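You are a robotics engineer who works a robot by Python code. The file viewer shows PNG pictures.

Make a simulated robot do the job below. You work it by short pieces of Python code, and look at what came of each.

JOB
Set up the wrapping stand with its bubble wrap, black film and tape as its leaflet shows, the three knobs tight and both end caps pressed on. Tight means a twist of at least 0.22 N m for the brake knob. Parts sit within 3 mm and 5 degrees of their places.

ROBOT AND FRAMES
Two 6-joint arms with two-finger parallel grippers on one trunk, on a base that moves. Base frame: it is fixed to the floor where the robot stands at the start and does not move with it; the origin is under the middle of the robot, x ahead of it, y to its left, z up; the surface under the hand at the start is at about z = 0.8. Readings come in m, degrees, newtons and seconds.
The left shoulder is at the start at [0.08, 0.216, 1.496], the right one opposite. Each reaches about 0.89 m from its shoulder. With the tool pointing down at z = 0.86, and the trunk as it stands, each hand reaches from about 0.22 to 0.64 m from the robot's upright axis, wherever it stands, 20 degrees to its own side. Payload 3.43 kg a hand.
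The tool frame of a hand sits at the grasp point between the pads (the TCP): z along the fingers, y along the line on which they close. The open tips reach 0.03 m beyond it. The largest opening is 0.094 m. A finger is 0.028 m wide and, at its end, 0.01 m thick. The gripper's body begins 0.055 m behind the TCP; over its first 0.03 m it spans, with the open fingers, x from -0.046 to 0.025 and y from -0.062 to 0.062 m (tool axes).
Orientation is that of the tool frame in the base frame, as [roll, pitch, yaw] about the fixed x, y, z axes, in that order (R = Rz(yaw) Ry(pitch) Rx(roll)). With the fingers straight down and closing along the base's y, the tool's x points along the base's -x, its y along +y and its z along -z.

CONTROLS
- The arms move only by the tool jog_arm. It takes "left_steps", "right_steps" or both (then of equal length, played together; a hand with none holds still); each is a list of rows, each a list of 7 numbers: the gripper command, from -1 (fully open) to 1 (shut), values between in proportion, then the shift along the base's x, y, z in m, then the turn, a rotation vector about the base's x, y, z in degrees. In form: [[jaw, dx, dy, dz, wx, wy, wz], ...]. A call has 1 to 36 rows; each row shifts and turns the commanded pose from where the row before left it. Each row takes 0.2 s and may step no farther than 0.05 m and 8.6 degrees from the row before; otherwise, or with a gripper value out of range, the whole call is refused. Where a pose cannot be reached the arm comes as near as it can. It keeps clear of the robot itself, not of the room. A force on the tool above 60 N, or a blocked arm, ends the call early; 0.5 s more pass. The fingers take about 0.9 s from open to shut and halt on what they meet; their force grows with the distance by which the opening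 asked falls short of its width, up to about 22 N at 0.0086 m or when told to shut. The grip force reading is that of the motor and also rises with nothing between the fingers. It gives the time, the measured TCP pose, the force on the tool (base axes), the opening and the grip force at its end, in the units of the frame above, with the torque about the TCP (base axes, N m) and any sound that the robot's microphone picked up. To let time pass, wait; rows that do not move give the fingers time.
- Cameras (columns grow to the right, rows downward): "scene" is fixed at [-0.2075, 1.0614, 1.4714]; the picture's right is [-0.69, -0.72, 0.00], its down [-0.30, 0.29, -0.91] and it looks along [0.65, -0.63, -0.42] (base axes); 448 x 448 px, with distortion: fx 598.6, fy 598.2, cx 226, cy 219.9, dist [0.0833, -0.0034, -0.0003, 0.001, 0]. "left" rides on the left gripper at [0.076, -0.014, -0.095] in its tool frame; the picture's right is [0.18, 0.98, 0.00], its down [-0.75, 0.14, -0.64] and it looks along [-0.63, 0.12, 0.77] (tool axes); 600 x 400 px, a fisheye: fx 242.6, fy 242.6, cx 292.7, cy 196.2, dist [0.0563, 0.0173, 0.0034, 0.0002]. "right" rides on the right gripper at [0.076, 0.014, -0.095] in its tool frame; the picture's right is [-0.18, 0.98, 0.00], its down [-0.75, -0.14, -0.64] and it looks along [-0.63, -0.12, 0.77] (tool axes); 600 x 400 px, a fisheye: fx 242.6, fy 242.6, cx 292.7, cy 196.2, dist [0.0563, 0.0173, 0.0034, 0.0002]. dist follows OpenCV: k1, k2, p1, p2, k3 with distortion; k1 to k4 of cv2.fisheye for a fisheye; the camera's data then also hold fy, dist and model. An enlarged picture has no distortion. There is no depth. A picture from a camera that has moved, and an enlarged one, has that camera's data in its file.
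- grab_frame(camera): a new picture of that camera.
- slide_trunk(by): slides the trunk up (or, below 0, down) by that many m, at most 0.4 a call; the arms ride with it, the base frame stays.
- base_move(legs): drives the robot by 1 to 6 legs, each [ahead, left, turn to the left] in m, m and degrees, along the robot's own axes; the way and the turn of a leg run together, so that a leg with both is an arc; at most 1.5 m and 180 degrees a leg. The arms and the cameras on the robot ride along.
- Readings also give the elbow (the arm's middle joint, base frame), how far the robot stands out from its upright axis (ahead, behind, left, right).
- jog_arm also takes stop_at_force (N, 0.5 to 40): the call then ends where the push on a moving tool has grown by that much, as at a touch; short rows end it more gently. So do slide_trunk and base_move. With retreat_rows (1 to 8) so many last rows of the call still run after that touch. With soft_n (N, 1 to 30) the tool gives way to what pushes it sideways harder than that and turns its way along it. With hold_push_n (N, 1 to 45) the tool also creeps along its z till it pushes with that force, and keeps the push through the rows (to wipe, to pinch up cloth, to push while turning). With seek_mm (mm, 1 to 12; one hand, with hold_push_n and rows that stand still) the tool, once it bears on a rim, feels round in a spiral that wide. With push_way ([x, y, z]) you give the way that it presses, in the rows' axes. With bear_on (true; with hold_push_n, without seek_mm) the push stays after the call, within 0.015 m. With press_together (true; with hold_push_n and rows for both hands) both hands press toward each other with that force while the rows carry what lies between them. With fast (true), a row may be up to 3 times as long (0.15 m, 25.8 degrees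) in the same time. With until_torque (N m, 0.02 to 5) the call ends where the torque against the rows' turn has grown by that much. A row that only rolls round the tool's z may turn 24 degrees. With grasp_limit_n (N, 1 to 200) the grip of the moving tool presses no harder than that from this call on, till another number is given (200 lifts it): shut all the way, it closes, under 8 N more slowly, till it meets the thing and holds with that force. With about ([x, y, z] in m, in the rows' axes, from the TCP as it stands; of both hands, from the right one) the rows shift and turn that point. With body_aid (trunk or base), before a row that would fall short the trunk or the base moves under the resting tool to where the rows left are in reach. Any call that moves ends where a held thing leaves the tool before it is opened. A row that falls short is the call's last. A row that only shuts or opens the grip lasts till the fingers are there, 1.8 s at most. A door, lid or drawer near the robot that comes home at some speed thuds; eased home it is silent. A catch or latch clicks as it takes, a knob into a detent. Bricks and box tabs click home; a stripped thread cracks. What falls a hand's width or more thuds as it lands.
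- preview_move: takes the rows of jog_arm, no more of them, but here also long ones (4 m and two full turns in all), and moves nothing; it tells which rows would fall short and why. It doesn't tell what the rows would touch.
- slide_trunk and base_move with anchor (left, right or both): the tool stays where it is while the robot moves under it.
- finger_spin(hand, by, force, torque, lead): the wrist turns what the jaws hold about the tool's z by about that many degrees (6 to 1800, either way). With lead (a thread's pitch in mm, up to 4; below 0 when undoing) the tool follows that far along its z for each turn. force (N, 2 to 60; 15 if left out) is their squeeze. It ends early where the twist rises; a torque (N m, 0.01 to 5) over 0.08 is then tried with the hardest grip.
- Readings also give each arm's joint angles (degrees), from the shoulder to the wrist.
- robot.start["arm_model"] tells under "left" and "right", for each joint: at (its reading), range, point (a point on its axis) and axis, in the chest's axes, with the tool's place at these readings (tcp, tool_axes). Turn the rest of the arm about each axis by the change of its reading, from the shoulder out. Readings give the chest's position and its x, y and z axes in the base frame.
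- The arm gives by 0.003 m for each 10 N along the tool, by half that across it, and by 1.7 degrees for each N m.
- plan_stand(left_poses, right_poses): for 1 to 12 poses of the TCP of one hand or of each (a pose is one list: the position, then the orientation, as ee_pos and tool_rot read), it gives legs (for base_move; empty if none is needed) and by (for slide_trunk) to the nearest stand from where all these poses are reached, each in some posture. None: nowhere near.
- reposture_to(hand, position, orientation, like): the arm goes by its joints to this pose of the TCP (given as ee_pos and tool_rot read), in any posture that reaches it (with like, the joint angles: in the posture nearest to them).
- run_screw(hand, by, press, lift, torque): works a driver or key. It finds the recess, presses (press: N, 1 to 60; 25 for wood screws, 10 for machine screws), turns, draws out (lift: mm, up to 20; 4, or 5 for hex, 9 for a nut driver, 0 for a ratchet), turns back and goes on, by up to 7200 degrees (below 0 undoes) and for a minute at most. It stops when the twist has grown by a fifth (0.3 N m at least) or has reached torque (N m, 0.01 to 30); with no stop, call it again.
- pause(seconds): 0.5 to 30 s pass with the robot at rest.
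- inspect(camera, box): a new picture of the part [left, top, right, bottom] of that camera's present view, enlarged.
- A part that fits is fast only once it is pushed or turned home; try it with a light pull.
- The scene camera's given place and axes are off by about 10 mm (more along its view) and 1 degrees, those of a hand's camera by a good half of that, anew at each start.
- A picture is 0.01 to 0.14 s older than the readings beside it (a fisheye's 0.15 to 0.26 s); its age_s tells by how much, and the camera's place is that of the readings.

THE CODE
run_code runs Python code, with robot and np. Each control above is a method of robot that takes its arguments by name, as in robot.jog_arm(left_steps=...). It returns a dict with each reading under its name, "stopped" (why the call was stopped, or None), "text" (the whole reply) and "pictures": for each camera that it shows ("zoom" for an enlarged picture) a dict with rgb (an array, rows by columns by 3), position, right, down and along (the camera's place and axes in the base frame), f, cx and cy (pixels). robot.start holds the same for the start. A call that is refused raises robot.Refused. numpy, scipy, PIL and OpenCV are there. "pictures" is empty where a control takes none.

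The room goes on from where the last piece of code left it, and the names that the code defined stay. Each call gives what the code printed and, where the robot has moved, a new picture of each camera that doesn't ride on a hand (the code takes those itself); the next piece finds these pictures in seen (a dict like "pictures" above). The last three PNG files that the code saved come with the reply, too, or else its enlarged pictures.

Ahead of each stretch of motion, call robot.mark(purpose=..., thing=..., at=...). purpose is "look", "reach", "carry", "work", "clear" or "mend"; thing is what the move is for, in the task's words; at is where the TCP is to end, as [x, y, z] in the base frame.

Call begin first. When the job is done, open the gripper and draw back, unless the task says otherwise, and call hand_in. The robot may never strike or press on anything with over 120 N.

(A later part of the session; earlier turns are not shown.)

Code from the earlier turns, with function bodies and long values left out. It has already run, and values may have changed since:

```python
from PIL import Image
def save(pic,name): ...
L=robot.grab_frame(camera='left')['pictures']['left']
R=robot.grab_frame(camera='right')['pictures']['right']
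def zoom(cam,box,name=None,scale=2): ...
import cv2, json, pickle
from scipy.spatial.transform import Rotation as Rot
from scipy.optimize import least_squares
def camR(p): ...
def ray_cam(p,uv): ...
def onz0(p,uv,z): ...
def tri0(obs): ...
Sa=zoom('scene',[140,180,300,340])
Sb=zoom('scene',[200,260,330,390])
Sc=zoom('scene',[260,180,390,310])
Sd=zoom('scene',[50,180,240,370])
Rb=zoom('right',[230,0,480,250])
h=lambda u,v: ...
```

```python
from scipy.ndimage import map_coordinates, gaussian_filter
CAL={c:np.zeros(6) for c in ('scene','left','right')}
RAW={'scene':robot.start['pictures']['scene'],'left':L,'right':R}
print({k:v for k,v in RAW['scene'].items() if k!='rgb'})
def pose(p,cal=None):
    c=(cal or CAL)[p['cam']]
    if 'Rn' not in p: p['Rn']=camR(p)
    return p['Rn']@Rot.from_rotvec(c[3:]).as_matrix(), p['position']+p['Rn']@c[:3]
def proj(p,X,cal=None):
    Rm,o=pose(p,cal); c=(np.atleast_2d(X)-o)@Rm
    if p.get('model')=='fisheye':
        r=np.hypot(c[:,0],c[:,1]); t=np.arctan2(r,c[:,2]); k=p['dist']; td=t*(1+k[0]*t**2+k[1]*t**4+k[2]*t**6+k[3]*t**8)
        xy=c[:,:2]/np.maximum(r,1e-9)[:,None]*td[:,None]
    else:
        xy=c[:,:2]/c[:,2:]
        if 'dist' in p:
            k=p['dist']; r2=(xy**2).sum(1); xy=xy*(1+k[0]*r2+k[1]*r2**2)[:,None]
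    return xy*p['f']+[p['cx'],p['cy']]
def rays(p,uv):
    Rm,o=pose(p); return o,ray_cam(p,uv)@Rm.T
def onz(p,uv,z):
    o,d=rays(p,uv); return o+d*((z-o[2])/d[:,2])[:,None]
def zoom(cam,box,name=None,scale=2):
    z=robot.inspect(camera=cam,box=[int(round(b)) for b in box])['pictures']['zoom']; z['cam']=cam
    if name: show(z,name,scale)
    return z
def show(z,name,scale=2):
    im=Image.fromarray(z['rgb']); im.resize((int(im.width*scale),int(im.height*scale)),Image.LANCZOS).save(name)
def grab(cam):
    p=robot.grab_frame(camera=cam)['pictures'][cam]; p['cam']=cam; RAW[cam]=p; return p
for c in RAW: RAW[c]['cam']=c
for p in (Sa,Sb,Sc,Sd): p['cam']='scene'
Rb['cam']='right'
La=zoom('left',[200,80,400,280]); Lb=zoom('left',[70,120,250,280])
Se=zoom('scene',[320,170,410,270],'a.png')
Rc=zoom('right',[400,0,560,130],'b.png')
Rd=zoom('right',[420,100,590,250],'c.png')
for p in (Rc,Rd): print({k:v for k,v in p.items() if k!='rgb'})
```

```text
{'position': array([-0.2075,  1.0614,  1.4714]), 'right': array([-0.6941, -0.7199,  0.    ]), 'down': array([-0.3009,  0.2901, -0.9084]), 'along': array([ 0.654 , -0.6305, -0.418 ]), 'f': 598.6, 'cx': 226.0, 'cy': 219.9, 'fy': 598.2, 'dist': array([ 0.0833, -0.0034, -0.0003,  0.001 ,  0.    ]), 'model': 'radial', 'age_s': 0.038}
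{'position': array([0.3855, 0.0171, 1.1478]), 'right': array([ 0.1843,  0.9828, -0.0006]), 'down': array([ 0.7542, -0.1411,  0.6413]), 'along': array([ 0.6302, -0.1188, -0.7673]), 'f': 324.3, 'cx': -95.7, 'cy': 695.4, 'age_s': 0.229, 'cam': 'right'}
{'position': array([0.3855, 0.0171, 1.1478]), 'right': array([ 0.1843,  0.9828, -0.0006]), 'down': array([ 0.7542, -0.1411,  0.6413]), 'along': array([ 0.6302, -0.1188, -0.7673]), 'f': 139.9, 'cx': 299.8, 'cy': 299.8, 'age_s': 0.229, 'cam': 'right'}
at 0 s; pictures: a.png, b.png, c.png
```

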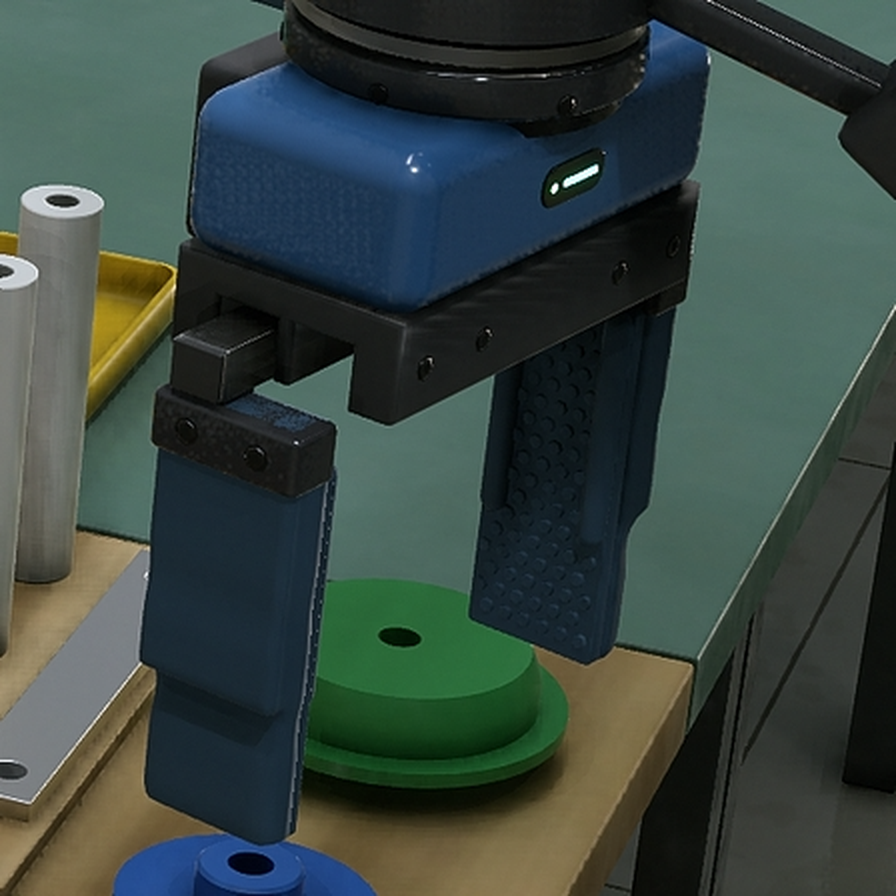

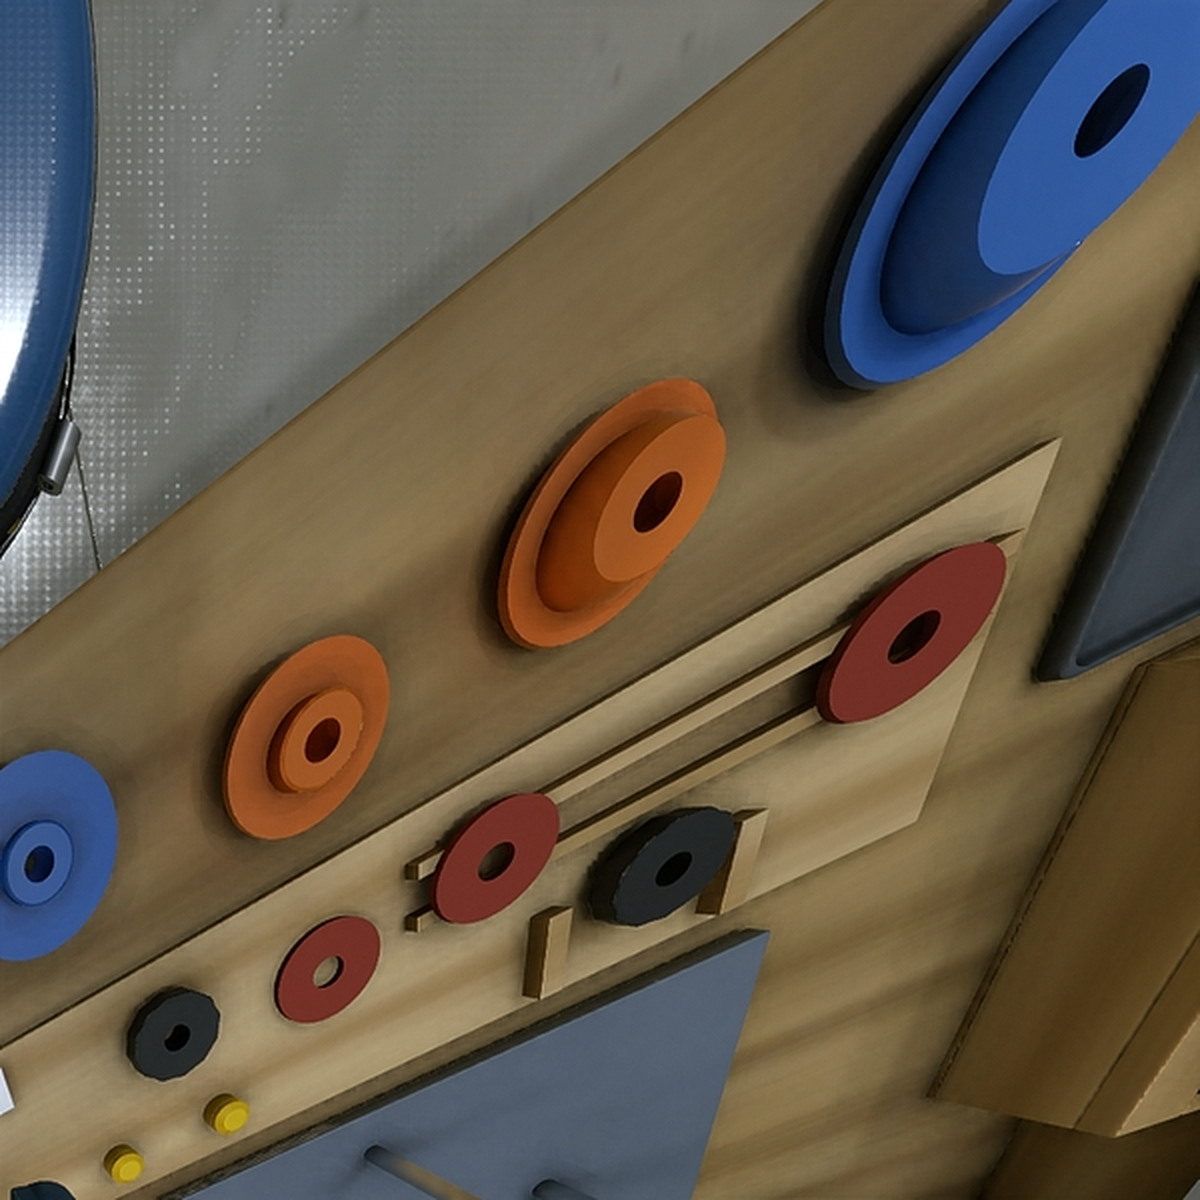

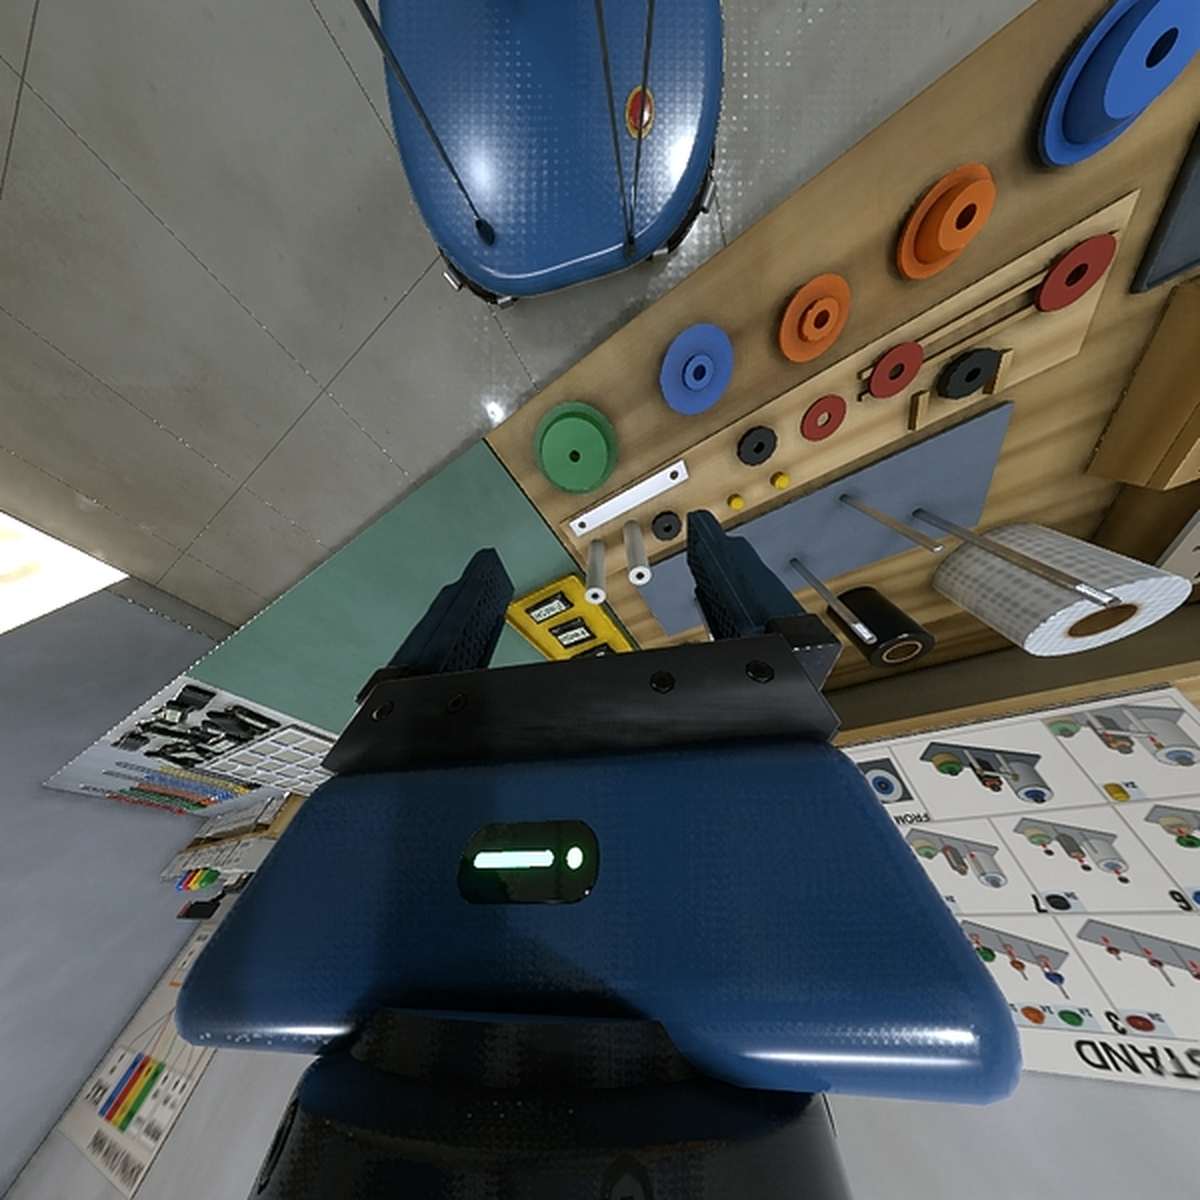

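```python
Lg=zoom('left',[120,110,480,330],'a.png')
Rg=zoom('right',[110,110,460,330],'b.png')
Re=zoom('right',[430,110,560,240],'c.png')
for p in (Lg,Rg,Re): print({k:v for k,v in p.items() if k in('f','cx','cy')})
```

```text
{'f': 311.0, 'cx': 283.1, 'cy': 255.4}
{'f': 323.2, 'cx': 317.6, 'cy': 254.1}
{'f': 554.3, 'cx': -344.8, 'cy': 377.5}
at 0 s; pictures: a.png, b.png, c.png
```

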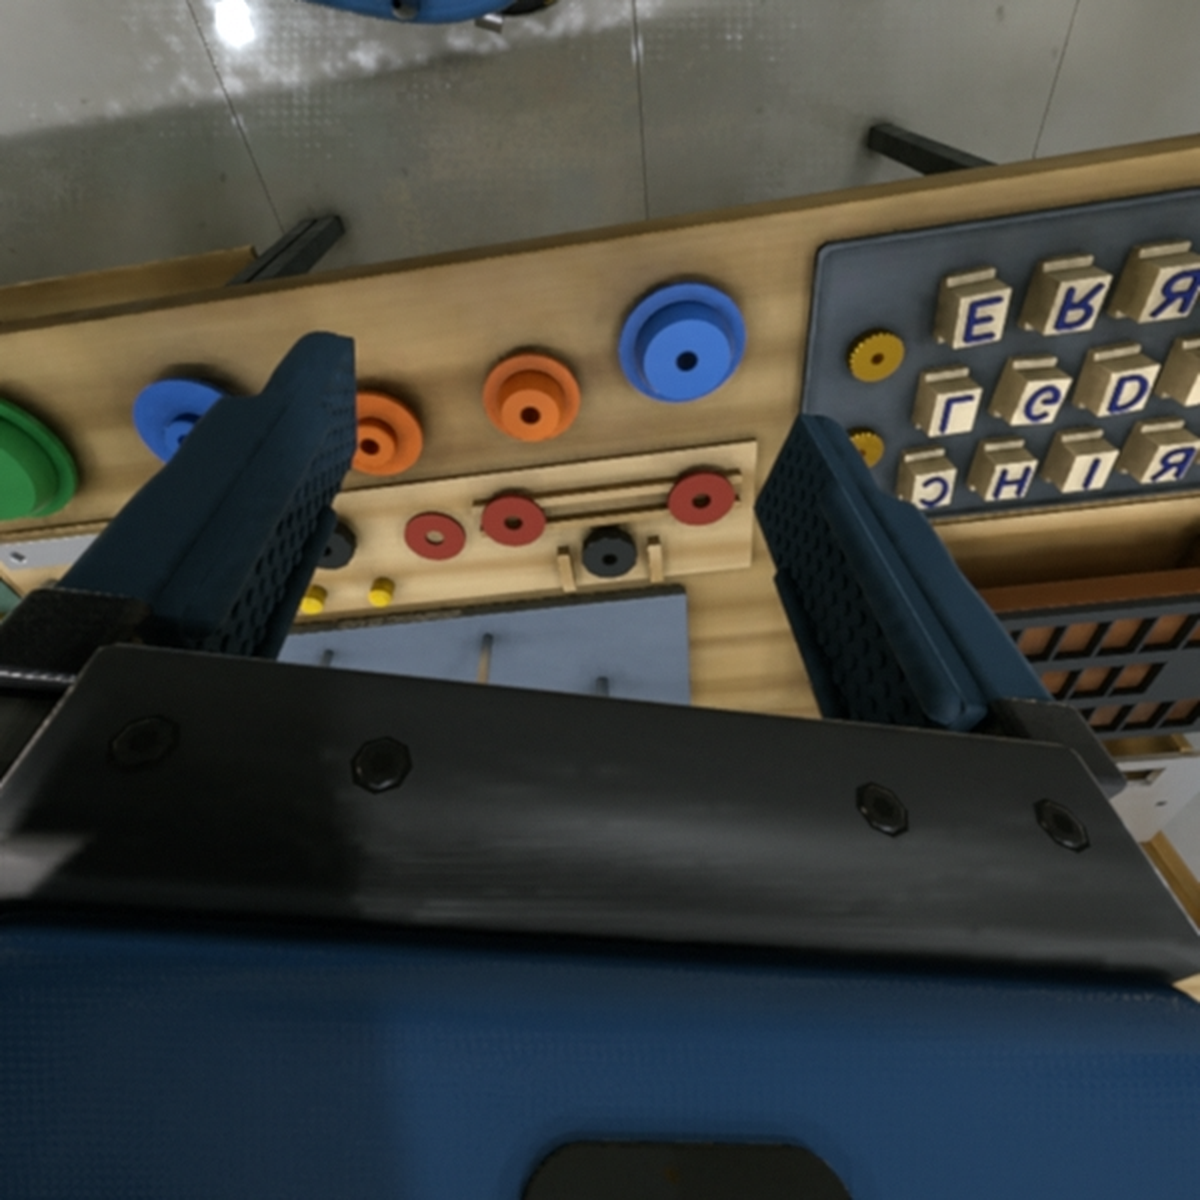

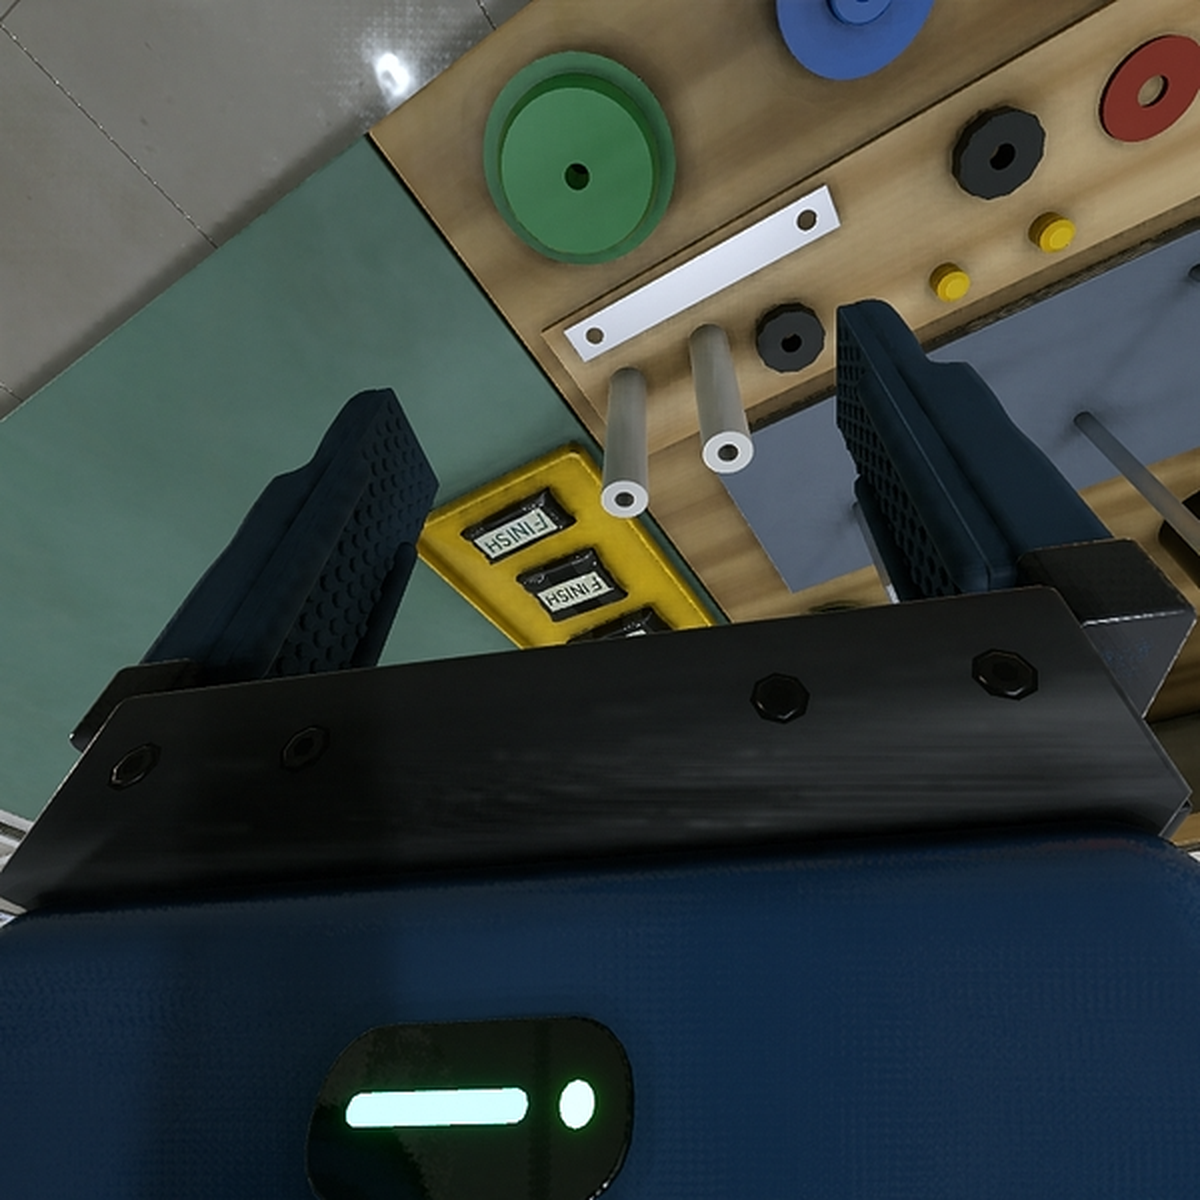

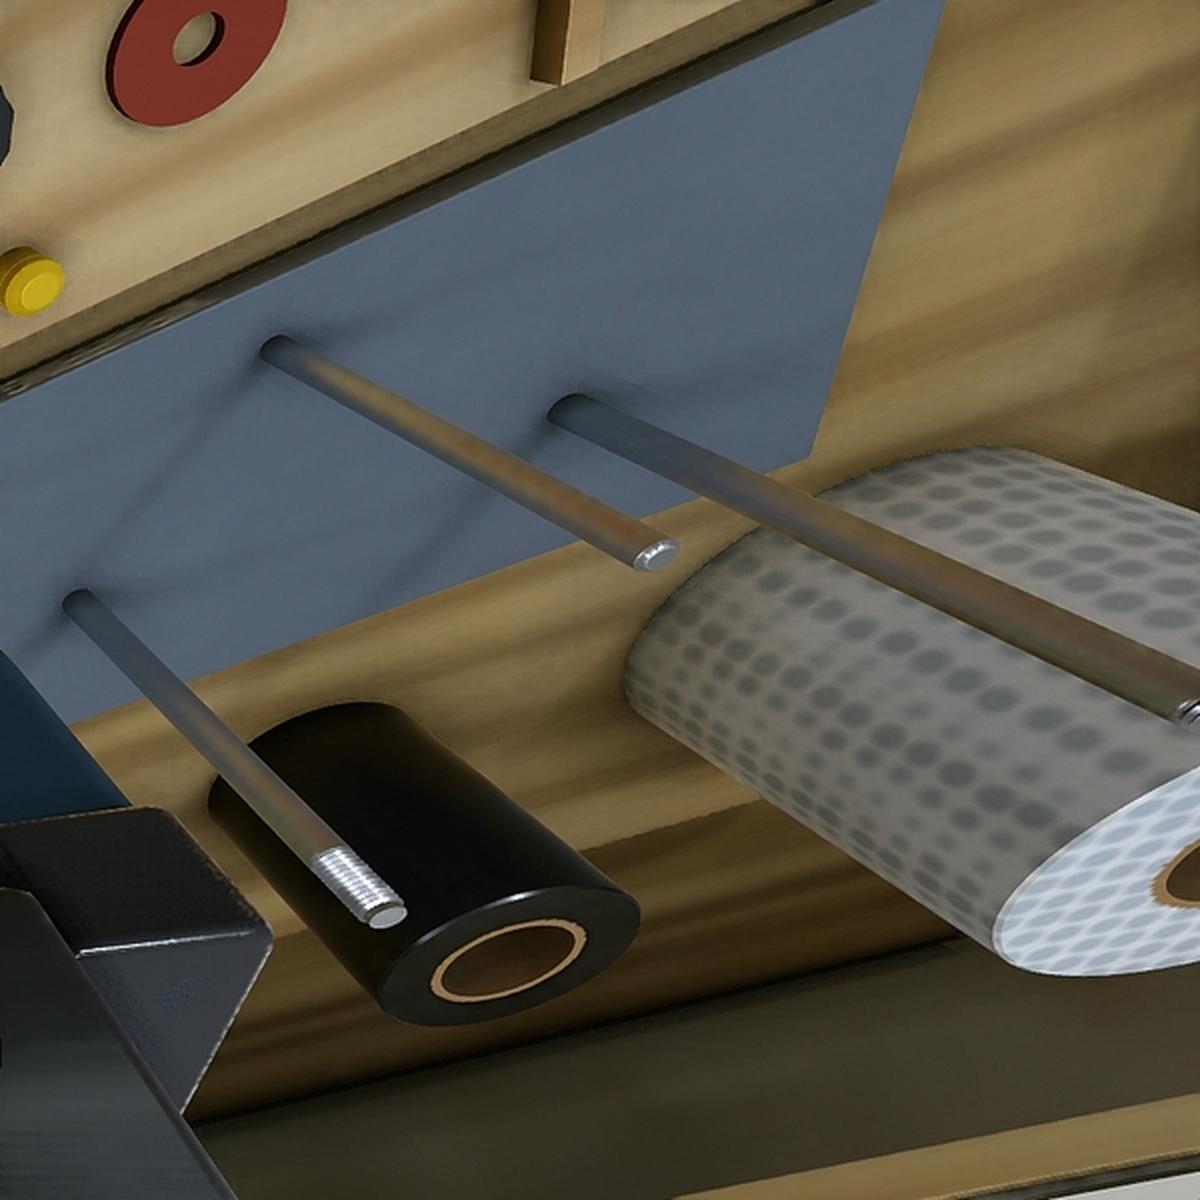

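```python
def mountnom(cam):
    s=1 if cam=='right' else -1
    az=np.radians(10.62); t=np.radians(39.95)
    al=np.array([-np.sin(t)*np.cos(az),-s*np.sin(t)*np.sin(az),np.cos(t)])
    ri=np.array([-s*np.sin(az),np.cos(az),0]); dn=np.cross(al,ri)
    return np.stack([ri,dn,al],1),np.array([0.076,s*0.0142,-0.095])
MN={c:mountnom(c) for c in('left','right')}
def Rrpy(e): return Rot.from_euler('xyz',e,degrees=True).as_matrix()
ST={}   # stations: name -> dict(hand,p,R) tool pose prior, d correction
def station(name,hand,reading,pic):
    Rt=Rrpy(reading[hand+'_tool_rot']); pt=np.array(reading[hand+'_ee_pos'])
    Rc_=camR(pic)@MN[hand][0].T; pc=pic['position']-Rc_@MN[hand][1]
    Rm=Rot.from_matrix([Rt,Rc_]).mean().as_matrix()
    ST[name]=dict(hand=hand,p=(pt+pc)/2,R=Rm,d=np.zeros(6),pt=pt,pc=pc)
    return name
station('L0','left',robot.start,L); station('R0','right',robot.start,R)
for p in (L,La,Lb,Lg): p['st']='L0'
for p in (R,Rb,Rc,Rd,Re,Rg): p['st']='R0'
def stpose(s,d=None):
    s=ST[s]; d=s['d'] if d is None else d
    return Rot.from_rotvec(d[3:]).as_matrix()@s['R'], s['p']+d[:3]
def campose_tool(cam,c=None):
    c=CAL[cam] if c is None else c; Rm,pm=MN[cam]
    return Rm@Rot.from_rotvec(c[3:]).as_matrix(), pm+c[:3]
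S0R=camR(RAW['scene']); S0p=RAW['scene']['position'].copy()
def pose(p,cal=None):
    if p['cam']=='scene':
        c=CAL['scene']; return S0R@Rot.from_rotvec(c[3:]).as_matrix(), S0p+S0R@c[:3]
    Rt,pt=stpose(p['st']); Rm,pm=campose_tool(p['cam'])
    return Rt@Rm, pt+Rt@pm
OBS=[]  # (cam, station, ray, pointname, sigma_rad, toolstation)
def ob(p,name,uv,sig=1.0,tool=None,half=True):
    if half: uv=h(*uv)
    d=ray_cam(p,uv)[0]
    OBS.append(dict(cam=p['cam'],st=p.get('st'),d=d,n=name,s=sig/p['f']*(d[2] if 'dist' not in p else 1),tool=tool))
P={}
TP=dict(xs=0.025,y1=0.028,y2=0.05,zs=-0.06,xr=0.025,yr=0.056,zr=-0.055,xp=0.013,zt=0.03)
def toolpt(n,T):
    k,s=n[:-1],(1 if n[-1]=='+' else -1)
    if k=='sA': return np.array([T['xs'],s*T['y1'],T['zs']])
    if k=='sB': return np.array([T['xs'],s*T['y2'],T['zs']])
    if k=='rail': return np.array([T['xr'],s*T['yr'],T['zr']])
    if k=='pn': return np.array([T['xp'],s*0.047,T['zt']])
    if k=='pf': return np.array([-T['xp'],s*0.047,T['zt']])
CONS=[]
def BA(verbose=True):
    names=sorted({o['n'] for o in OBS if not o['tool']}); sts=sorted(ST); tk=list(TP)
    x0=np.r_[CAL['scene'],CAL['left'],CAL['right'],np.concatenate([ST[s]['d'] for s in sts]),[TP[k] for k in tk],np.concatenate([P[n] for n in names])]
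    i1=18;i2=i1+6*len(sts);i3=i2+len(tk)
    ni={n:i for i,n in enumerate(names)}; si={s:i for i,s in enumerate(sts)}
    D=np.array([o['d'] for o in OBS]); S=np.array([o['s'] for o in OBS])
    e1=np.cross(D,[0,1,0]); e1/=np.linalg.norm(e1,axis=1)[:,None]; e2=np.cross(D,e1)
    oi=np.array([len(sts) if o['cam']=='scene' else si[o['st']] for o in OBS])
    pi=np.array([ni.get(o['n'],0) for o in OBS]); tl=[(i,o) for i,o in enumerate(OBS) if o['tool']]
    R0=np.array([ST[s]['R'] for s in sts]); p0=np.array([ST[s]['p'] for s in sts]); hr=np.array([ST[s]['hand']=='right' for s in sts]).astype(int)
    def f(x):
        d=x[i1:i2].reshape(-1,6); T=dict(zip(tk,x[i2:i3])); X=x[i3:].reshape(-1,3)
        Rt=Rot.from_rotvec(d[:,3:]).as_matrix()@R0; pt=p0+d[:,:3]
        m=[campose_tool('left',x[6:12]),campose_tool('right',x[12:18])]
        Rm=np.array([m[0][0],m[1][0]])[hr]; pm=np.array([m[0][1],m[1][1]])[hr]
        Rc_=np.concatenate([Rt@Rm,[S0R@Rot.from_rotvec(x[3:6]).as_matrix()]]); pc=np.concatenate([pt+np.einsum('nij,nj->ni',Rt,pm),[S0p+S0R@x[:3]]])
        W=X[pi].copy()
        for i,o in tl: k=si[o['tool']]; W[i]=pt[k]+Rt[k]@toolpt(o['n'],T)
        c=np.einsum('nij,ni->nj',Rc_[oi],W-pc[oi]); c/=np.linalg.norm(c,axis=1)[:,None]
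        r=[np.c_[(c*e1).sum(1)/S,(c*e2).sum(1)/S].ravel()]
        r+=[x[:3]/[.01,.01,.02],x[3:6]/.0175,x[6:9]/.005,x[9:12]/.01,x[12:15]/.005,x[15:18]/.01,(d/[.0004,.0004,.0004,.001,.001,.001]).ravel()]
        r+=[[(T['zt']-.03)/.0005,(T['xp']-.013)/.001,(T['xr']-.025)/.002,(T['zr']+.055)/.002]]
        G=lambda n:X[ni[n]]
        r+=[np.atleast_1d(cn(G)) for cn in CONS]
        r+=[((X-x0[i3:].reshape(-1,3))/0.3).ravel()]
        return np.concatenate(r)
    sol=least_squares(f,x0,loss='soft_l1',f_scale=2.0,x_scale=0.001,max_nfev=60)
    x=sol.x; CAL['scene'],CAL['left'],CAL['right']=x[:6],x[6:12],x[12:18]
    for s in sts: ST[s]['d']=x[i1+6*si[s]:i1+6*si[s]+6]
    TP.update(zip(tk,x[i2:i3]))
    for n in names: P[n]=x[i3+3*ni[n]:i3+3*ni[n]+3]
    r=f(x)[:2*len(OBS)].reshape(-1,2); e=np.linalg.norm(r,axis=1)
    cov=np.linalg.pinv(sol.jac.T@sol.jac); sd=np.sqrt(np.diag(cov))
    global SD; SD={n:sd[i3+3*ni[n]:i3+3*ni[n]+3] for n in names}
    if verbose:
        print('rms',np.sqrt((e**2).mean()/2))
        for j,c in enumerate(('scene','left','right')): print(c,(CAL[c][:3]*1e3).round(2),np.degrees(CAL[c][3:]).round(2),'sd',(sd[6*j:6*j+3]*1e3).round(2),np.degrees(sd[6*j+3:6*j+6]).round(2))
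        print('bad',[(o['n'],o['cam'],o['st'],round(v,1)) for o,v in zip(OBS,e) if v>3])
def addall(p,d,sig=1.0,tool=None):
    for n,uv in d.items(): ob(p,n,uv,sig,tool)
addall(Sc,dict(gl=(684,421),bu=(569,595),ou=(418,724),w3=(135,722),w2=(102,796),k2=(253,597),k3=(272,422),r1=(375,139),r2=(426,86),b1=(383,522),c1=(78,588),c2=(138,522),plC=(215,333)))
addall(Sb,dict(w1=(345,455),w2=(512,248),w3=(546,174),k1=(322,296),k2=(665,48),ol=(747,331),bl=(707,505),ou=(830,175),bdA=(393,596),bdB=(45,488),y1=(256,680),y2=(476,752)))
addall(Sa,dict(S1=(268,163),S2=(451,91),S3=(599,90),P1=(535,242),P2=(672,121),plA=(41,641),plB=(402,746),plC=(844,270),plD=(547,205),gu=(385,146)))
addall(Sa,dict(S1b=(277,587),S2b=(450,426),S3b=(595,290),P1b=(530,534),P2b=(663,397)),2)
addall(Sd,dict(blk=(443,195),bub=(221,291),tape=(625,187)),1.5)
addall(Rb,dict(gl=(187,564),bu=(552,321),ou=(905,166),w3=(912,457),w2=(1122,318),k2=(723,538),k3=(456,773),r1=(378,911),r2=(247,970),b1=(476,618),b2=(210,764),S2=(1049,1100),c1=(794,637),c2=(659,701),plD=(459,1087)))
addall(Rc,dict(bl=(1112,110),ol=(658,501),w1=(914,636),w2=(496,861),k1=(673,869),bdA=(1062,438),bdB=(918,819),plB=(770,933)))
addall(Re,dict(P1=(657,556),S2=(388,916),plA=(810,457),blk=(508,960)))
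addall(Re,dict(P1b=(276,349),S1b=(570,409),S2b=(78,601)),2)
addall(Rd,dict(S1=(1110,601),bub=(1102,620)),1.5)
addall(La,dict(bl=(802,394),ol=(476,507),ou=(142,572),w1=(832,685),w2=(440,731),w3=(277,761),k1=(641,806),bdA=(948,561),bdB=(935,822),plB=(801,879),c1=(165,886)))
addall(La,dict(P1b=(387,969),S1b=(626,1061),P2b=(56,1002)),2)
addall(Lb,dict(gl=(307,507),b2=(401,658),ou=(1043,457),c2=(936,746)))
addall(Lg,dict(y1=(877,358)))
addall(Lg,{'sB-':(143,741),'sA-':(381,764),'sA+':(882,808),'sB+':(1062,825),'rail-':(100,646),'rail+':(1074,748),'pn-':(354,338),'pn+':(803,413),'pf+':(755,503)},1.5,'L0')
addall(Rg,{'sB-':(134,765),'sA-':(305,747),'sA+':(780,698),'sB+':(1005,674),'rail-':(123,699),'rail+':(1055,586),'pn-':(391,387),'pf-':(439,484),'pn+':(837,306)},1.5,'R0')
addall(Se,{'sB+':(426,368),'sA+':(484,339),'sA-':(620,272),'sB-':(674,245),'rail+':(388,425),'rail-':(685,297),'pf-':(469,617),'pn-':(586,665)},1.5,'L0')
for o in OBS:
    if not o['tool'] and o['n'] not in P:
        Rm,oo=pose(dict(cam=o['cam'],st=o['st'])); d=Rm@o['d']; P[o['n']]=oo+d*(0.85-oo[2])/d[2]
for n in('S1','S2','S3','P1','P2'):
    CONS.append(lambda G,n=n:(G(n)-G(n+'b'))[:2]/0.0003)
    CONS.append(lambda G,n=n:(G(n+'b')-G('plB'))[2]/0.0003)
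for a,b in(('plA','plB'),('plC','plB'),('plD','plB'),('w1','w2'),('k1','k2'),('k3','k2'),('r1','r2'),('b1','b2'),('c1','c2'),('bdA','bdB'),('y1','y2'),('P1','P2')):
    CONS.append(lambda G,a=a,b=b:(G(a)-G(b))[2]/0.0002)
BA(); BA()
print(TP)
for n in P: print(n,P[n],(SD[n]*1e3).round(1))
```

```text
rms 15.664305333607428
scene [  2.16 -12.1  -32.62] [-0.7  -0.02  0.43] sd [ 5.03  4.95 10.57] [0.17 0.23 0.21]
left [-2.85 -0.09 -6.86] [-0.2  -0.81  0.62] sd [0.76 0.36 4.69] [0.25 0.22 0.15]
right [ -4.47   6.19 -12.02] [-0.99 -1.66  0.89] sd [0.77 0.49 4.7 ] [0.28 0.24 0.16]
bad [('gl', 'scene', None, np.float64(7.1)), ('r1', 'scene', None, np.float64(3.6)), ('S1', 'scene', None, np.float64(49.6)), ('S2', 'scene', None, np.float64(17.8)), ('P1', 'scene', None, np.float64(10.1)), ('P2', 'scene', None, np.float64(26.9)), ('S1b', 'scene', None, np.float64(27.7)), ('S2b', 'scene', None, np.float64(8.5)), ('S3b', 'scene', None, np.float64(15.8)), ('P2b', 'scene', None, np.float64(20.8)), ('blk', 'scene', None, np.float64(13.4)), ('k3', 'right', 'R0', np.float64(3.2)), ('r1', 'right', 'R0', np.float64(121.8)), ('r2', 'right', 'R0', np.float64(97.5)), ('b1', 'right', 'R0', np.float64(5.5)), ('S2', 'right', 'R0', np.float64(53.4)), ('bdA', 'right', 'R0', np.float64(4.0)), ('P1', 'right', 'R0', np.float64(19.6)), ('S2', 'right', 'R0', np.float64(74.1)), ('blk', 'right', 'R0', np.float64(74.1)), ('P1b', 'right', 'R0', np.float64(3.7)), ('S1b', 'right', 'R0', np.float64(68.3)), ('S2b', 'right', 'R0', np.float64(20.6)), ('S1', 'right', 'R0', np.float64(47.5)), ('bub', 'right', 'R0', np.float64(47.7)), ('S1b', 'left', 'L0', np.float64(43.7)), ('P2b', 'left', 'L0', np.float64(31.2)), ('y1', 'left', 'L0', np.float64(46.6)), ('pf-', 'right', 'R0', np.float64(3.0)), ('pn+', 'right', 'R0',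 np.float64(3.0)), ('rail-', 'scene', None, np.float64(6.2))]
rms 3.1064640666867103
scene [  0.06   2.55 -18.91] [-0.91  0.28 -0.5 ] sd [2.9  2.11 4.69] [0.11 0.14 0.14]
left [-4.09 -1.35  6.69] [0.67 0.05 0.21] sd [0.53 0.28 0.72] [0.17 0.13 0.11]
right [-4.85  4.77  1.19] [-0.05 -0.66  0.21] sd [0.58 0.32 0.72] [0.18 0.15 0.1 ]
bad [('y1', 'left', 'L0', np.float64(47.2)), ('rail-', 'scene', None, np.float64(6.2))]
{'xs': np.float64(0.023588137467067356), 'y1': np.float64(0.021414999372253878), 'y2': np.float64(0.039064244960186845), 'zs': np.float64(-0.06291890041518301), 'xr': np.float64(0.02261645269492567), 'yr': np.float64(0.04710482092688861), 'zr': np.float64(-0.05402009389111479), 'xp': np.float64(0.013255434805763749), 'zt': np.float64(0.030069833250468598)}
gl [ 0.4559 -0.0212  0.827 ] [1.1 1.  1.5]
bu [0.4117 0.1052 0.8271] [0.9 0.7 1.4]
ou [0.3967 0.2005 0.8269] [0.8 0.7 1.2]
w3 [0.4761 0.2361 0.8064] [1.  0.8 1.4]
w2 [0.447  0.2844 0.8146] [0.9 0.9 1.4]
k2 [0.4864 0.169  0.8198] [1.  0.9 1.4]
k3 [0.5598 0.0714 0.8197] [1.4 1.  1.4]
r1 [0.5584 0.0279 0.9132] [1.4 0.9 1.4]
r2 [ 0.5757 -0.0225  0.9132] [1.5 1.1 1.4]
b1 [0.5007 0.0836 0.8091] [1.2 0.9 1.6]
c1 [0.5294 0.2034 0.8169] [1.2 0.9 1.5]
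c2 [0.546  0.1555 0.8168] [1.3 0.9 1.5]
plC [0.6321 0.0157 0.8088] [1.9 2.  1.7]
w1 [0.4091 0.3943 0.8146] [1.  1.1 1.4]
k1 [0.4621 0.3492 0.8197] [1.  1.  1.4]
ol [0.3617 0.283  0.8269] [0.8 0.8 1.3]
bl [0.3175 0.3541 0.8269] [0.8 0.9 1.3]
bdA [0.3698 0.4174 0.8018] [0.9 1.2 1.5]
bdB [0.4672 0.4517 0.8018] [1.2 1.4 1.5]
y1 [0.3565 0.4808 0.8161] [1.2 1.5 1.6]
y2 [0.301  0.4609 0.8161] [1.2 1.6 1.6]
S1 [0.6033 0.3767 0.9834] [1.6 1.5 1.5]
S2 [0.6485 0.2444 0.958 ] [1.4 1.1 1.3]
S3 [0.7004 0.1063 0.9017] [4.9 5.  3.3]
P1 [0.5649 0.2811 0.9346] [1.1 1.1 1.2]
P2 [0.6067 0.1621 0.9345] [1.8 1.5 1.2]
plA [0.6359 0.4622 0.8088] [1.7 1.7 1.7]
plB [0.4953 0.4128 0.8088] [1.2 1.3 1.7]
plD [0.7717 0.0651 0.8089] [2.4 1.5 1.7]
gu [0.8462 0.0986 0.8245] [201.9 184.6 123.5]
S1b [0.6033 0.3768 0.8089] [1.6 1.5 1.7]
S2b [0.6485 0.2444 0.8089] [1.5 1.2 1.7]
S3b [0.7004 0.1063 0.8088] [4.9 5.  1.7]
P1b [0.565  0.281  0.8089] [1.1 1.1 1.7]
P2b [0.6067 0.1621 0.8089] [1.8 1.5 1.7]
blk [0.7648 0.3669 0.8964] [2.2 1.8 1.9]
bub [0.7102 0.5221 0.922 ] [3.3 2.7 2.5]
tape [0.8286 0.2029 0.8249] [208.3 172.9 129.5]
b2 [ 0.5401 -0.0342  0.8091] [1.5 1.2 1.6]
at 0 s; pictures: none, as the robot has not moved
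```

```python
for o in OBS:
    if o['n']=='y1' and o['cam']=='left': o['n']='y2'
OBS[:]=[o for o in OBS if not(o['n']=='rail-' and o['cam']=='scene')]
CONS.append(lambda G:(G('gu')-G('bu'))[2]/0.0005)
CONS.append(lambda G:(G('tape')[2]-0.846)/0.003)
BA()
print({k:round(float(v),4) for k,v in TP.items()})
for n in P: print(n,P[n],(SD[n]*1e3).round(1))
def drawc(p,circles,name,scale=2):
    im=cv2.resize(p['rgb'],None,fx=scale,fy=scale,interpolation=cv2.INTER_CUBIC).copy()
    t=np.linspace(0,2*np.pi,49)[:-1]
    for X,r in circles:
        uv=(proj(p,np.array(X)+r*np.c_[np.cos(t),np.sin(t),0*t])+.5)*scale-.5
        for u,v in uv:
            if abs(u)<5000 and abs(v)<5000: cv2.circle(im,(int(round(u*8)),int(round(v*8))),8,(0,255,255),-1,cv2.LINE_AA,3)
    Image.fromarray(im).save(name)
def rad(p,uv,X):
    # radius and height of a silhouette point, taken at the axis' distance
    o,d=rays(p,h(*uv)); d=d[0]; t=((X-o)[:2]@d[:2])/(d[:2]@d[:2]); Q=o+t*d
    return round(np.linalg.norm((Q-X)[:2])*1e3,1),round(Q[2],4)
def front(p,uv,X,r):
    o,d=rays(p,h(*uv)); d=d[0]; t=((X-o)[:2]@d[:2])/(d[:2]@d[:2])-r/np.linalg.norm(d[:2]); return round((o+t*d)[2],4)
print('w1',rad(Sb,(272,457),P['w1']),rad(Sb,(420,457),P['w1']),'hole',rad(Sb,(323,455),P['w1']),rad(Sb,(367,455),P['w1']))
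print('k1',rad(Sb,(258,300),P['k1']),rad(Sb,(386,300),P['k1']),'hole',rad(Sb,(304,296),P['k1']),rad(Sb,(340,296),P['k1']))
print('bl top',rad(Sb,(623,505),P['bl']),rad(Sb,(790,508),P['bl']),'base',rad(Sb,(611,555),P['bl']),rad(Sb,(798,560),P['bl']),'fl',rad(Sb,(581,562),P['bl']),rad(Sb,(827,570),P['bl']),'hole',rad(Sb,(686,505),P['bl']),rad(Sb,(728,505),P['bl']))
print('ol top',rad(Sb,(691,331),P['ol']),rad(Sb,(803,333),P['ol']),'base',rad(Sb,(678,378),P['ol']),rad(Sb,(810,382),P['ol']),'fl',rad(Sb,(650,378),P['ol']),rad(Sb,(836,384),P['ol']))
print('ou hub',rad(Sb,(786,175),P['ou']),rad(Sb,(873,177),P['ou']),'fl',rad(Sb,(740,203),P['ou']))
print('bu hub',rad(Sc,(528,595),P['bu']),rad(Sc,(610,597),P['bu']),'fl',rad(Sc,(464,618),P['bu']),rad(Sc,(671,625),P['bu']))
print('gl top',rad(Se,(535,655),P['gl']),'base',rad(Se,(541,705),P['gl']),'fl',rad(Se,(569,712),P['gl']))
print('gu hub',rad(Sa,(358,146),P['gu']),rad(Sa,(412,146),P['gu']),'fl',rad(Sa,(290,163),P['gu']),rad(Sa,(481,165),P['gu']))
print('bub',rad(Sd,(74,300),P['bub']),rad(Sd,(368,290),P['bub']),'core',rad(Sd,(159,293),P['bub']),rad(Sd,(284,289),P['bub']))
print('blk',rad(Sd,(363,200),P['blk']),rad(Sd,(524,194),P['blk']),'core',rad(Sd,(401,196),P['blk']),rad(Sd,(484,194),P['blk']),front(Sd,(455,417),P['blk'],.034))
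print('tape',rad(Sd,(524,192),P['tape']),rad(Sd,(727,186),P['tape']),'core',rad(Sd,(549,189),P['tape']),rad(Sd,(700,185),P['tape']),front(Sd,(628,314),P['tape'],.05))
print('S1',rad(Sa,(258,300),P['S1']),rad(Sa,(285,300),P['S1']),'P1',rad(Sa,(523,300),P['P1']),rad(Sa,(545,300),P['P1']))
print('roller',rad(Sc,(342,139),P['r1']),rad(Sc,(408,140),P['r1']),rad(Sc,(361,139),P['r1']),rad(Sc,(390,139),P['r1']))
print('cap',rad(Sb,(464,70),P['c1']),rad(Sb,(514,70),P['c1']))
print('bar',onz(Rb,[h(501,575),h(519,628),h(172,760),h(199,797)],P['b1'][2]),np.linalg.norm(P['b1']-P['b2']),np.linalg.norm(P['P1']-P['P2']))
print('floor legs',onz(Lg,[h(340,228),h(315,217),h(870,135),h(886,123)],0.0),'edge',onz(Lg,[h(0,333),h(600,237),h(1199,143)],0.797))
print('base',onz(Rd,[h(510,300),h(600,280),h(680,245),h(715,190),h(450,280),h(410,200)],0.15))
```

```text
rms 0.41664094875530894
scene [ 2.2   3.65 -8.08] [-0.81  0.33 -0.36] sd [2.87 2.08 4.52] [0.11 0.14 0.14]
left [-3.94 -1.18  6.73] [ 0.55 -0.06  0.24] sd [0.53 0.28 0.71] [0.17 0.13 0.11]
right [-4.83  4.56  1.01] [ 0.07 -0.54  0.25] sd [0.58 0.32 0.71] [0.18 0.15 0.1 ]
bad []
{'xs': 0.0238, 'y1': 0.0213, 'y2': 0.0389, 'zs': -0.063, 'xr': 0.0228, 'yr': 0.047, 'zr': -0.0543, 'xp': 0.0133, 'zt': 0.0299}
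gl [ 0.4545 -0.0201  0.8296] [1.1 1.  1.5]
bu [0.4108 0.1055 0.8296] [0.9 0.7 1.3]
ou [0.3958 0.2003 0.8295] [0.8 0.6 1.2]
w3 [0.4745 0.2355 0.8096] [1.  0.8 1.4]
w2 [0.4456 0.2835 0.8178] [0.9 0.8 1.3]
k2 [0.4847 0.1688 0.8228] [1.  0.8 1.3]
k3 [0.5573 0.0718 0.8228] [1.3 1.  1.3]
r1 [0.556  0.0285 0.9153] [1.3 0.9 1.4]
r2 [ 0.573  -0.0213  0.9152] [1.5 1.  1.4]
b1 [0.4988 0.0841 0.8122] [1.2 0.9 1.6]
c1 [0.5273 0.2029 0.82  ] [1.2 0.9 1.5]
c2 [0.5437 0.1554 0.82  ] [1.3 0.9 1.5]
plC [0.6281 0.0176 0.8127] [1.9 2.  1.6]
w1 [0.408  0.3926 0.8178] [0.9 1.1 1.3]
k1 [0.4606 0.3477 0.8228] [1.  1.  1.3]
ol [0.361  0.2823 0.8297] [0.8 0.7 1.2]
bl [0.3171 0.3529 0.8299] [0.8 0.9 1.3]
bdA [0.3689 0.4155 0.8054] [0.9 1.1 1.4]
bdB [0.4656 0.4492 0.8054] [1.2 1.3 1.4]
y1 [0.3616 0.4731 0.8138] [1.4 1.6 1.5]
y2 [0.3053 0.4537 0.8138] [1.1 1.3 1.5]
S1 [0.6001 0.3745 0.9851] [1.5 1.4 1.4]
S2 [0.6453 0.243  0.96  ] [1.4 1.1 1.3]
S3 [0.6907 0.1122 0.9079] [3.3 3.2 2.4]
P1 [0.5626 0.2796 0.9368] [1.1 1.1 1.2]
P2 [0.6032 0.1622 0.9368] [1.7 1.4 1.2]
plA [0.6326 0.4592 0.8127] [1.6 1.7 1.6]
plB [0.4933 0.4106 0.8127] [1.2 1.3 1.6]
plD [0.7665 0.0657 0.8127] [2.3 1.4 1.6]
gu [0.8386 0.1004 0.8296] [3.6 2.9 1.4]
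S1b [0.6002 0.3745 0.8128] [1.5 1.4 1.6]
S2b [0.6453 0.243  0.8127] [1.4 1.1 1.6]
S3b [0.6906 0.1122 0.8127] [3.3 3.2 1.6]
P1b [0.5626 0.2796 0.8128] [1.1 1.1 1.6]
P2b [0.6032 0.1622 0.8127] [1.7 1.4 1.6]
blk [0.7602 0.3643 0.8993] [2.2 1.8 1.9]
bub [0.7061 0.5182 0.9246] [3.2 2.6 2.5]
tape [0.7956 0.225  0.846 ] [6.3 5.5 3. ]
b2 [ 0.5379 -0.0329  0.8122] [1.5 1.2 1.6]
w1 (np.float64(19.8), np.float64(0.8167)) (np.float64(19.8), np.float64(0.8186)) hole (np.float64(6.1), np.float64(0.8177)) (np.float64(5.6), np.float64(0.8183))
k1 (np.float64(18.1), np.float64(0.8213)) (np.float64(18.0), np.float64(0.8226)) hole (np.float64(5.2), np.float64(0.8229)) (np.float64(5.0), np.float64(0.8233))
bl top (np.float64(21.6), np.float64(0.8277)) (np.float64(21.1), np.float64(0.832)) base (np.float64(23.9), np.float64(0.8116)) (np.float64(24.3), np.float64(0.8161)) fl (np.float64(31.5), np.float64(0.8087)) (np.float64(31.9), np.float64(0.8143)) hole (np.float64(5.5), np.float64(0.8293)) (np.float64(5.3), np.float64(0.8307))
ol top (np.float64(15.2), np.float64(0.828)) (np.float64(15.3), np.float64(0.831)) base (np.float64(17.9), np.float64(0.8122)) (np.float64(18.4), np.float64(0.8153)) fl (np.float64(25.6), np.float64(0.8115)) (np.float64(25.5), np.float64(0.8157))
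ou hub (np.float64(12.7), np.float64(0.8281)) (np.float64(12.5), np.float64(0.8305)) fl (np.float64(25.4), np.float64(0.8171))
bu hub (np.float64(12.3), np.float64(0.828)) (np.float64(12.6), np.float64(0.8307)) fl (np.float64(31.3), np.float64(0.8175)) (np.float64(32.0), np.float64(0.8237))
gl top (np.float64(34.6), np.float64(0.829)) base (np.float64(37.7), np.float64(0.8149)) fl (np.float64(44.9), np.float64(0.8141))
gu hub (np.float64(12.6), np.float64(0.8297)) (np.float64(12.6), np.float64(0.8296)) fl (np.float64(44.4), np.float64(0.8218)) (np.float64(44.8), np.float64(0.8203))
bub (np.float64(59.0), np.float64(0.9289)) (np.float64(60.0), np.float64(0.9202)) core (np.float64(25.0), np.float64(0.927)) (np.float64(25.6), np.float64(0.9231))
blk (np.float64(36.9), np.float64(0.8998)) (np.float64(37.4), np.float64(0.8983)) core (np.float64(19.4), np.float64(0.9004)) (np.float64(18.9), np.float64(0.8991)) 0.8
tape (np.float64(51.6), np.float64(0.8456)) (np.float64(52.3), np.float64(0.8461)) core (np.float64(38.8), np.float64(0.8465)) (np.float64(38.4), np.float64(0.8466)) 0.7989
S1 (np.float64(4.4), np.float64(0.932)) (np.float64(5.2), np.float64(0.9317)) P1 (np.float64(3.7), np.float64(0.9128)) (np.float64(4.4), np.float64(0.9129))
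roller (np.float64(10.8), np.float64(0.9144)) (np.float64(11.2), np.float64(0.9157)) (np.float64(4.4), np.float64(0.9148)) (np.float64(5.2), np.float64(0.9156))
cap (np.float64(7.8), np.float64(0.81)) (np.float64(8.0), np.float64(0.811))
bar [[ 0.4848  0.0935  0.8122]
 [ 0.5056  0.1003  0.8122]
 [ 0.5327 -0.0483  0.8122]
 [ 0.5522 -0.041   0.8122]] 0.123319040601353 0.12420384786998481
floor legs [[ 0.5531 -0.0489  0.    ]
 [ 0.543  -0.089   0.    ]
 [ 0.2664  0.7619  0.    ]
 [ 0.2473  0.7783  0.    ]] edge [[0.3815 0.0017 0.797 ]
 [0.2773 0.3025 0.797 ]
 [0.1913 0.5529 0.797 ]]
base [[ 0.2235 -0.1756  0.15  ]
 [ 0.2344  0.0473  0.15  ]
 [ 0.2179  0.2343  0.15  ]
 [ 0.1583  0.3069  0.15  ]
 [ 0.1649 -0.3028  0.15  ]
 [ 0.0451 -0.326   0.15  ]]
at 0 s; pictures: none, as the robot has not moved
```

```python
TH=np.arctan2(P['S3'][0]-P['S1'][0],-(P['S3'][1]-P['S1'][1])); print(np.degrees(TH))
TH=np.radians(19.0); U=np.array([np.cos(TH),np.sin(TH),0]); V=np.array([-np.sin(TH),np.cos(TH),0]); Z=np.array([0,0,1.])
uvz=lambda X:np.array([X@U,X@V,X[2]])
xyz=lambda u,v,z:u*U+v*V+z*Z
for n in P: print(n,uvz(P[n]))
Sf=zoom('scene',[0,100,240,340],'a.png')
Sg=zoom('scene',[330,205,390,265],'b.png')
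print(onz(Sd,[h(598,92),h(625,88)],0.8)@np.c_[U,V])
```

```text
19.039818907192004
gl [ 0.4232 -0.167   0.8296]
bu [ 0.4228 -0.034   0.8296]
ou [0.4395 0.0605 0.8295]
w3 [0.5253 0.0682 0.8096]
w2 [0.5136 0.123  0.8178]
k2 [0.5132 0.0018 0.8228]
k3 [ 0.5503 -0.1135  0.8228]
r1 [ 0.535  -0.1541  0.9153]
r2 [ 0.5348 -0.2067  0.9152]
b1 [ 0.499  -0.0829  0.8122]
c1 [0.5646 0.0202 0.82  ]
c2 [ 0.5647 -0.0301  0.82  ]
plC [ 0.5996 -0.1879  0.8127]
w1 [0.5136 0.2383 0.8178]
k1 [0.5487 0.1788 0.8228]
ol [0.4332 0.1494 0.8297]
bl [0.4147 0.2304 0.8299]
bdA [0.4841 0.2728 0.8054]
bdB [0.5865 0.2732 0.8054]
y1 [0.496  0.3296 0.8138]
y2 [0.4364 0.3296 0.8138]
S1 [0.6894 0.1587 0.9851]
S2 [0.6892 0.0196 0.96  ]
S3 [ 0.6896 -0.1188  0.9079]
P1 [0.6229 0.0812 0.9368]
P2 [ 0.6231 -0.043   0.9368]
plA [0.7476 0.2282 0.8127]
plB [0.6001 0.2276 0.8127]
plD [ 0.7461 -0.1874  0.8127]
gu [ 0.8256 -0.1781  0.8296]
S1b [0.6894 0.1587 0.8128]
S2b [0.6892 0.0197 0.8127]
S3b [ 0.6895 -0.1188  0.8127]
P1b [0.623  0.0812 0.8128]
P2b [ 0.6231 -0.043   0.8127]
blk [0.8374 0.097  0.8993]
bub [0.8364 0.2601 0.9246]
tape [ 0.8255 -0.0463  0.846 ]
b2 [ 0.4979 -0.2062  0.8122]
[[ 0.9564 -0.2342]
 [ 0.9454 -0.2468]]
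at 0 s; pictures: a.png, b.png
```

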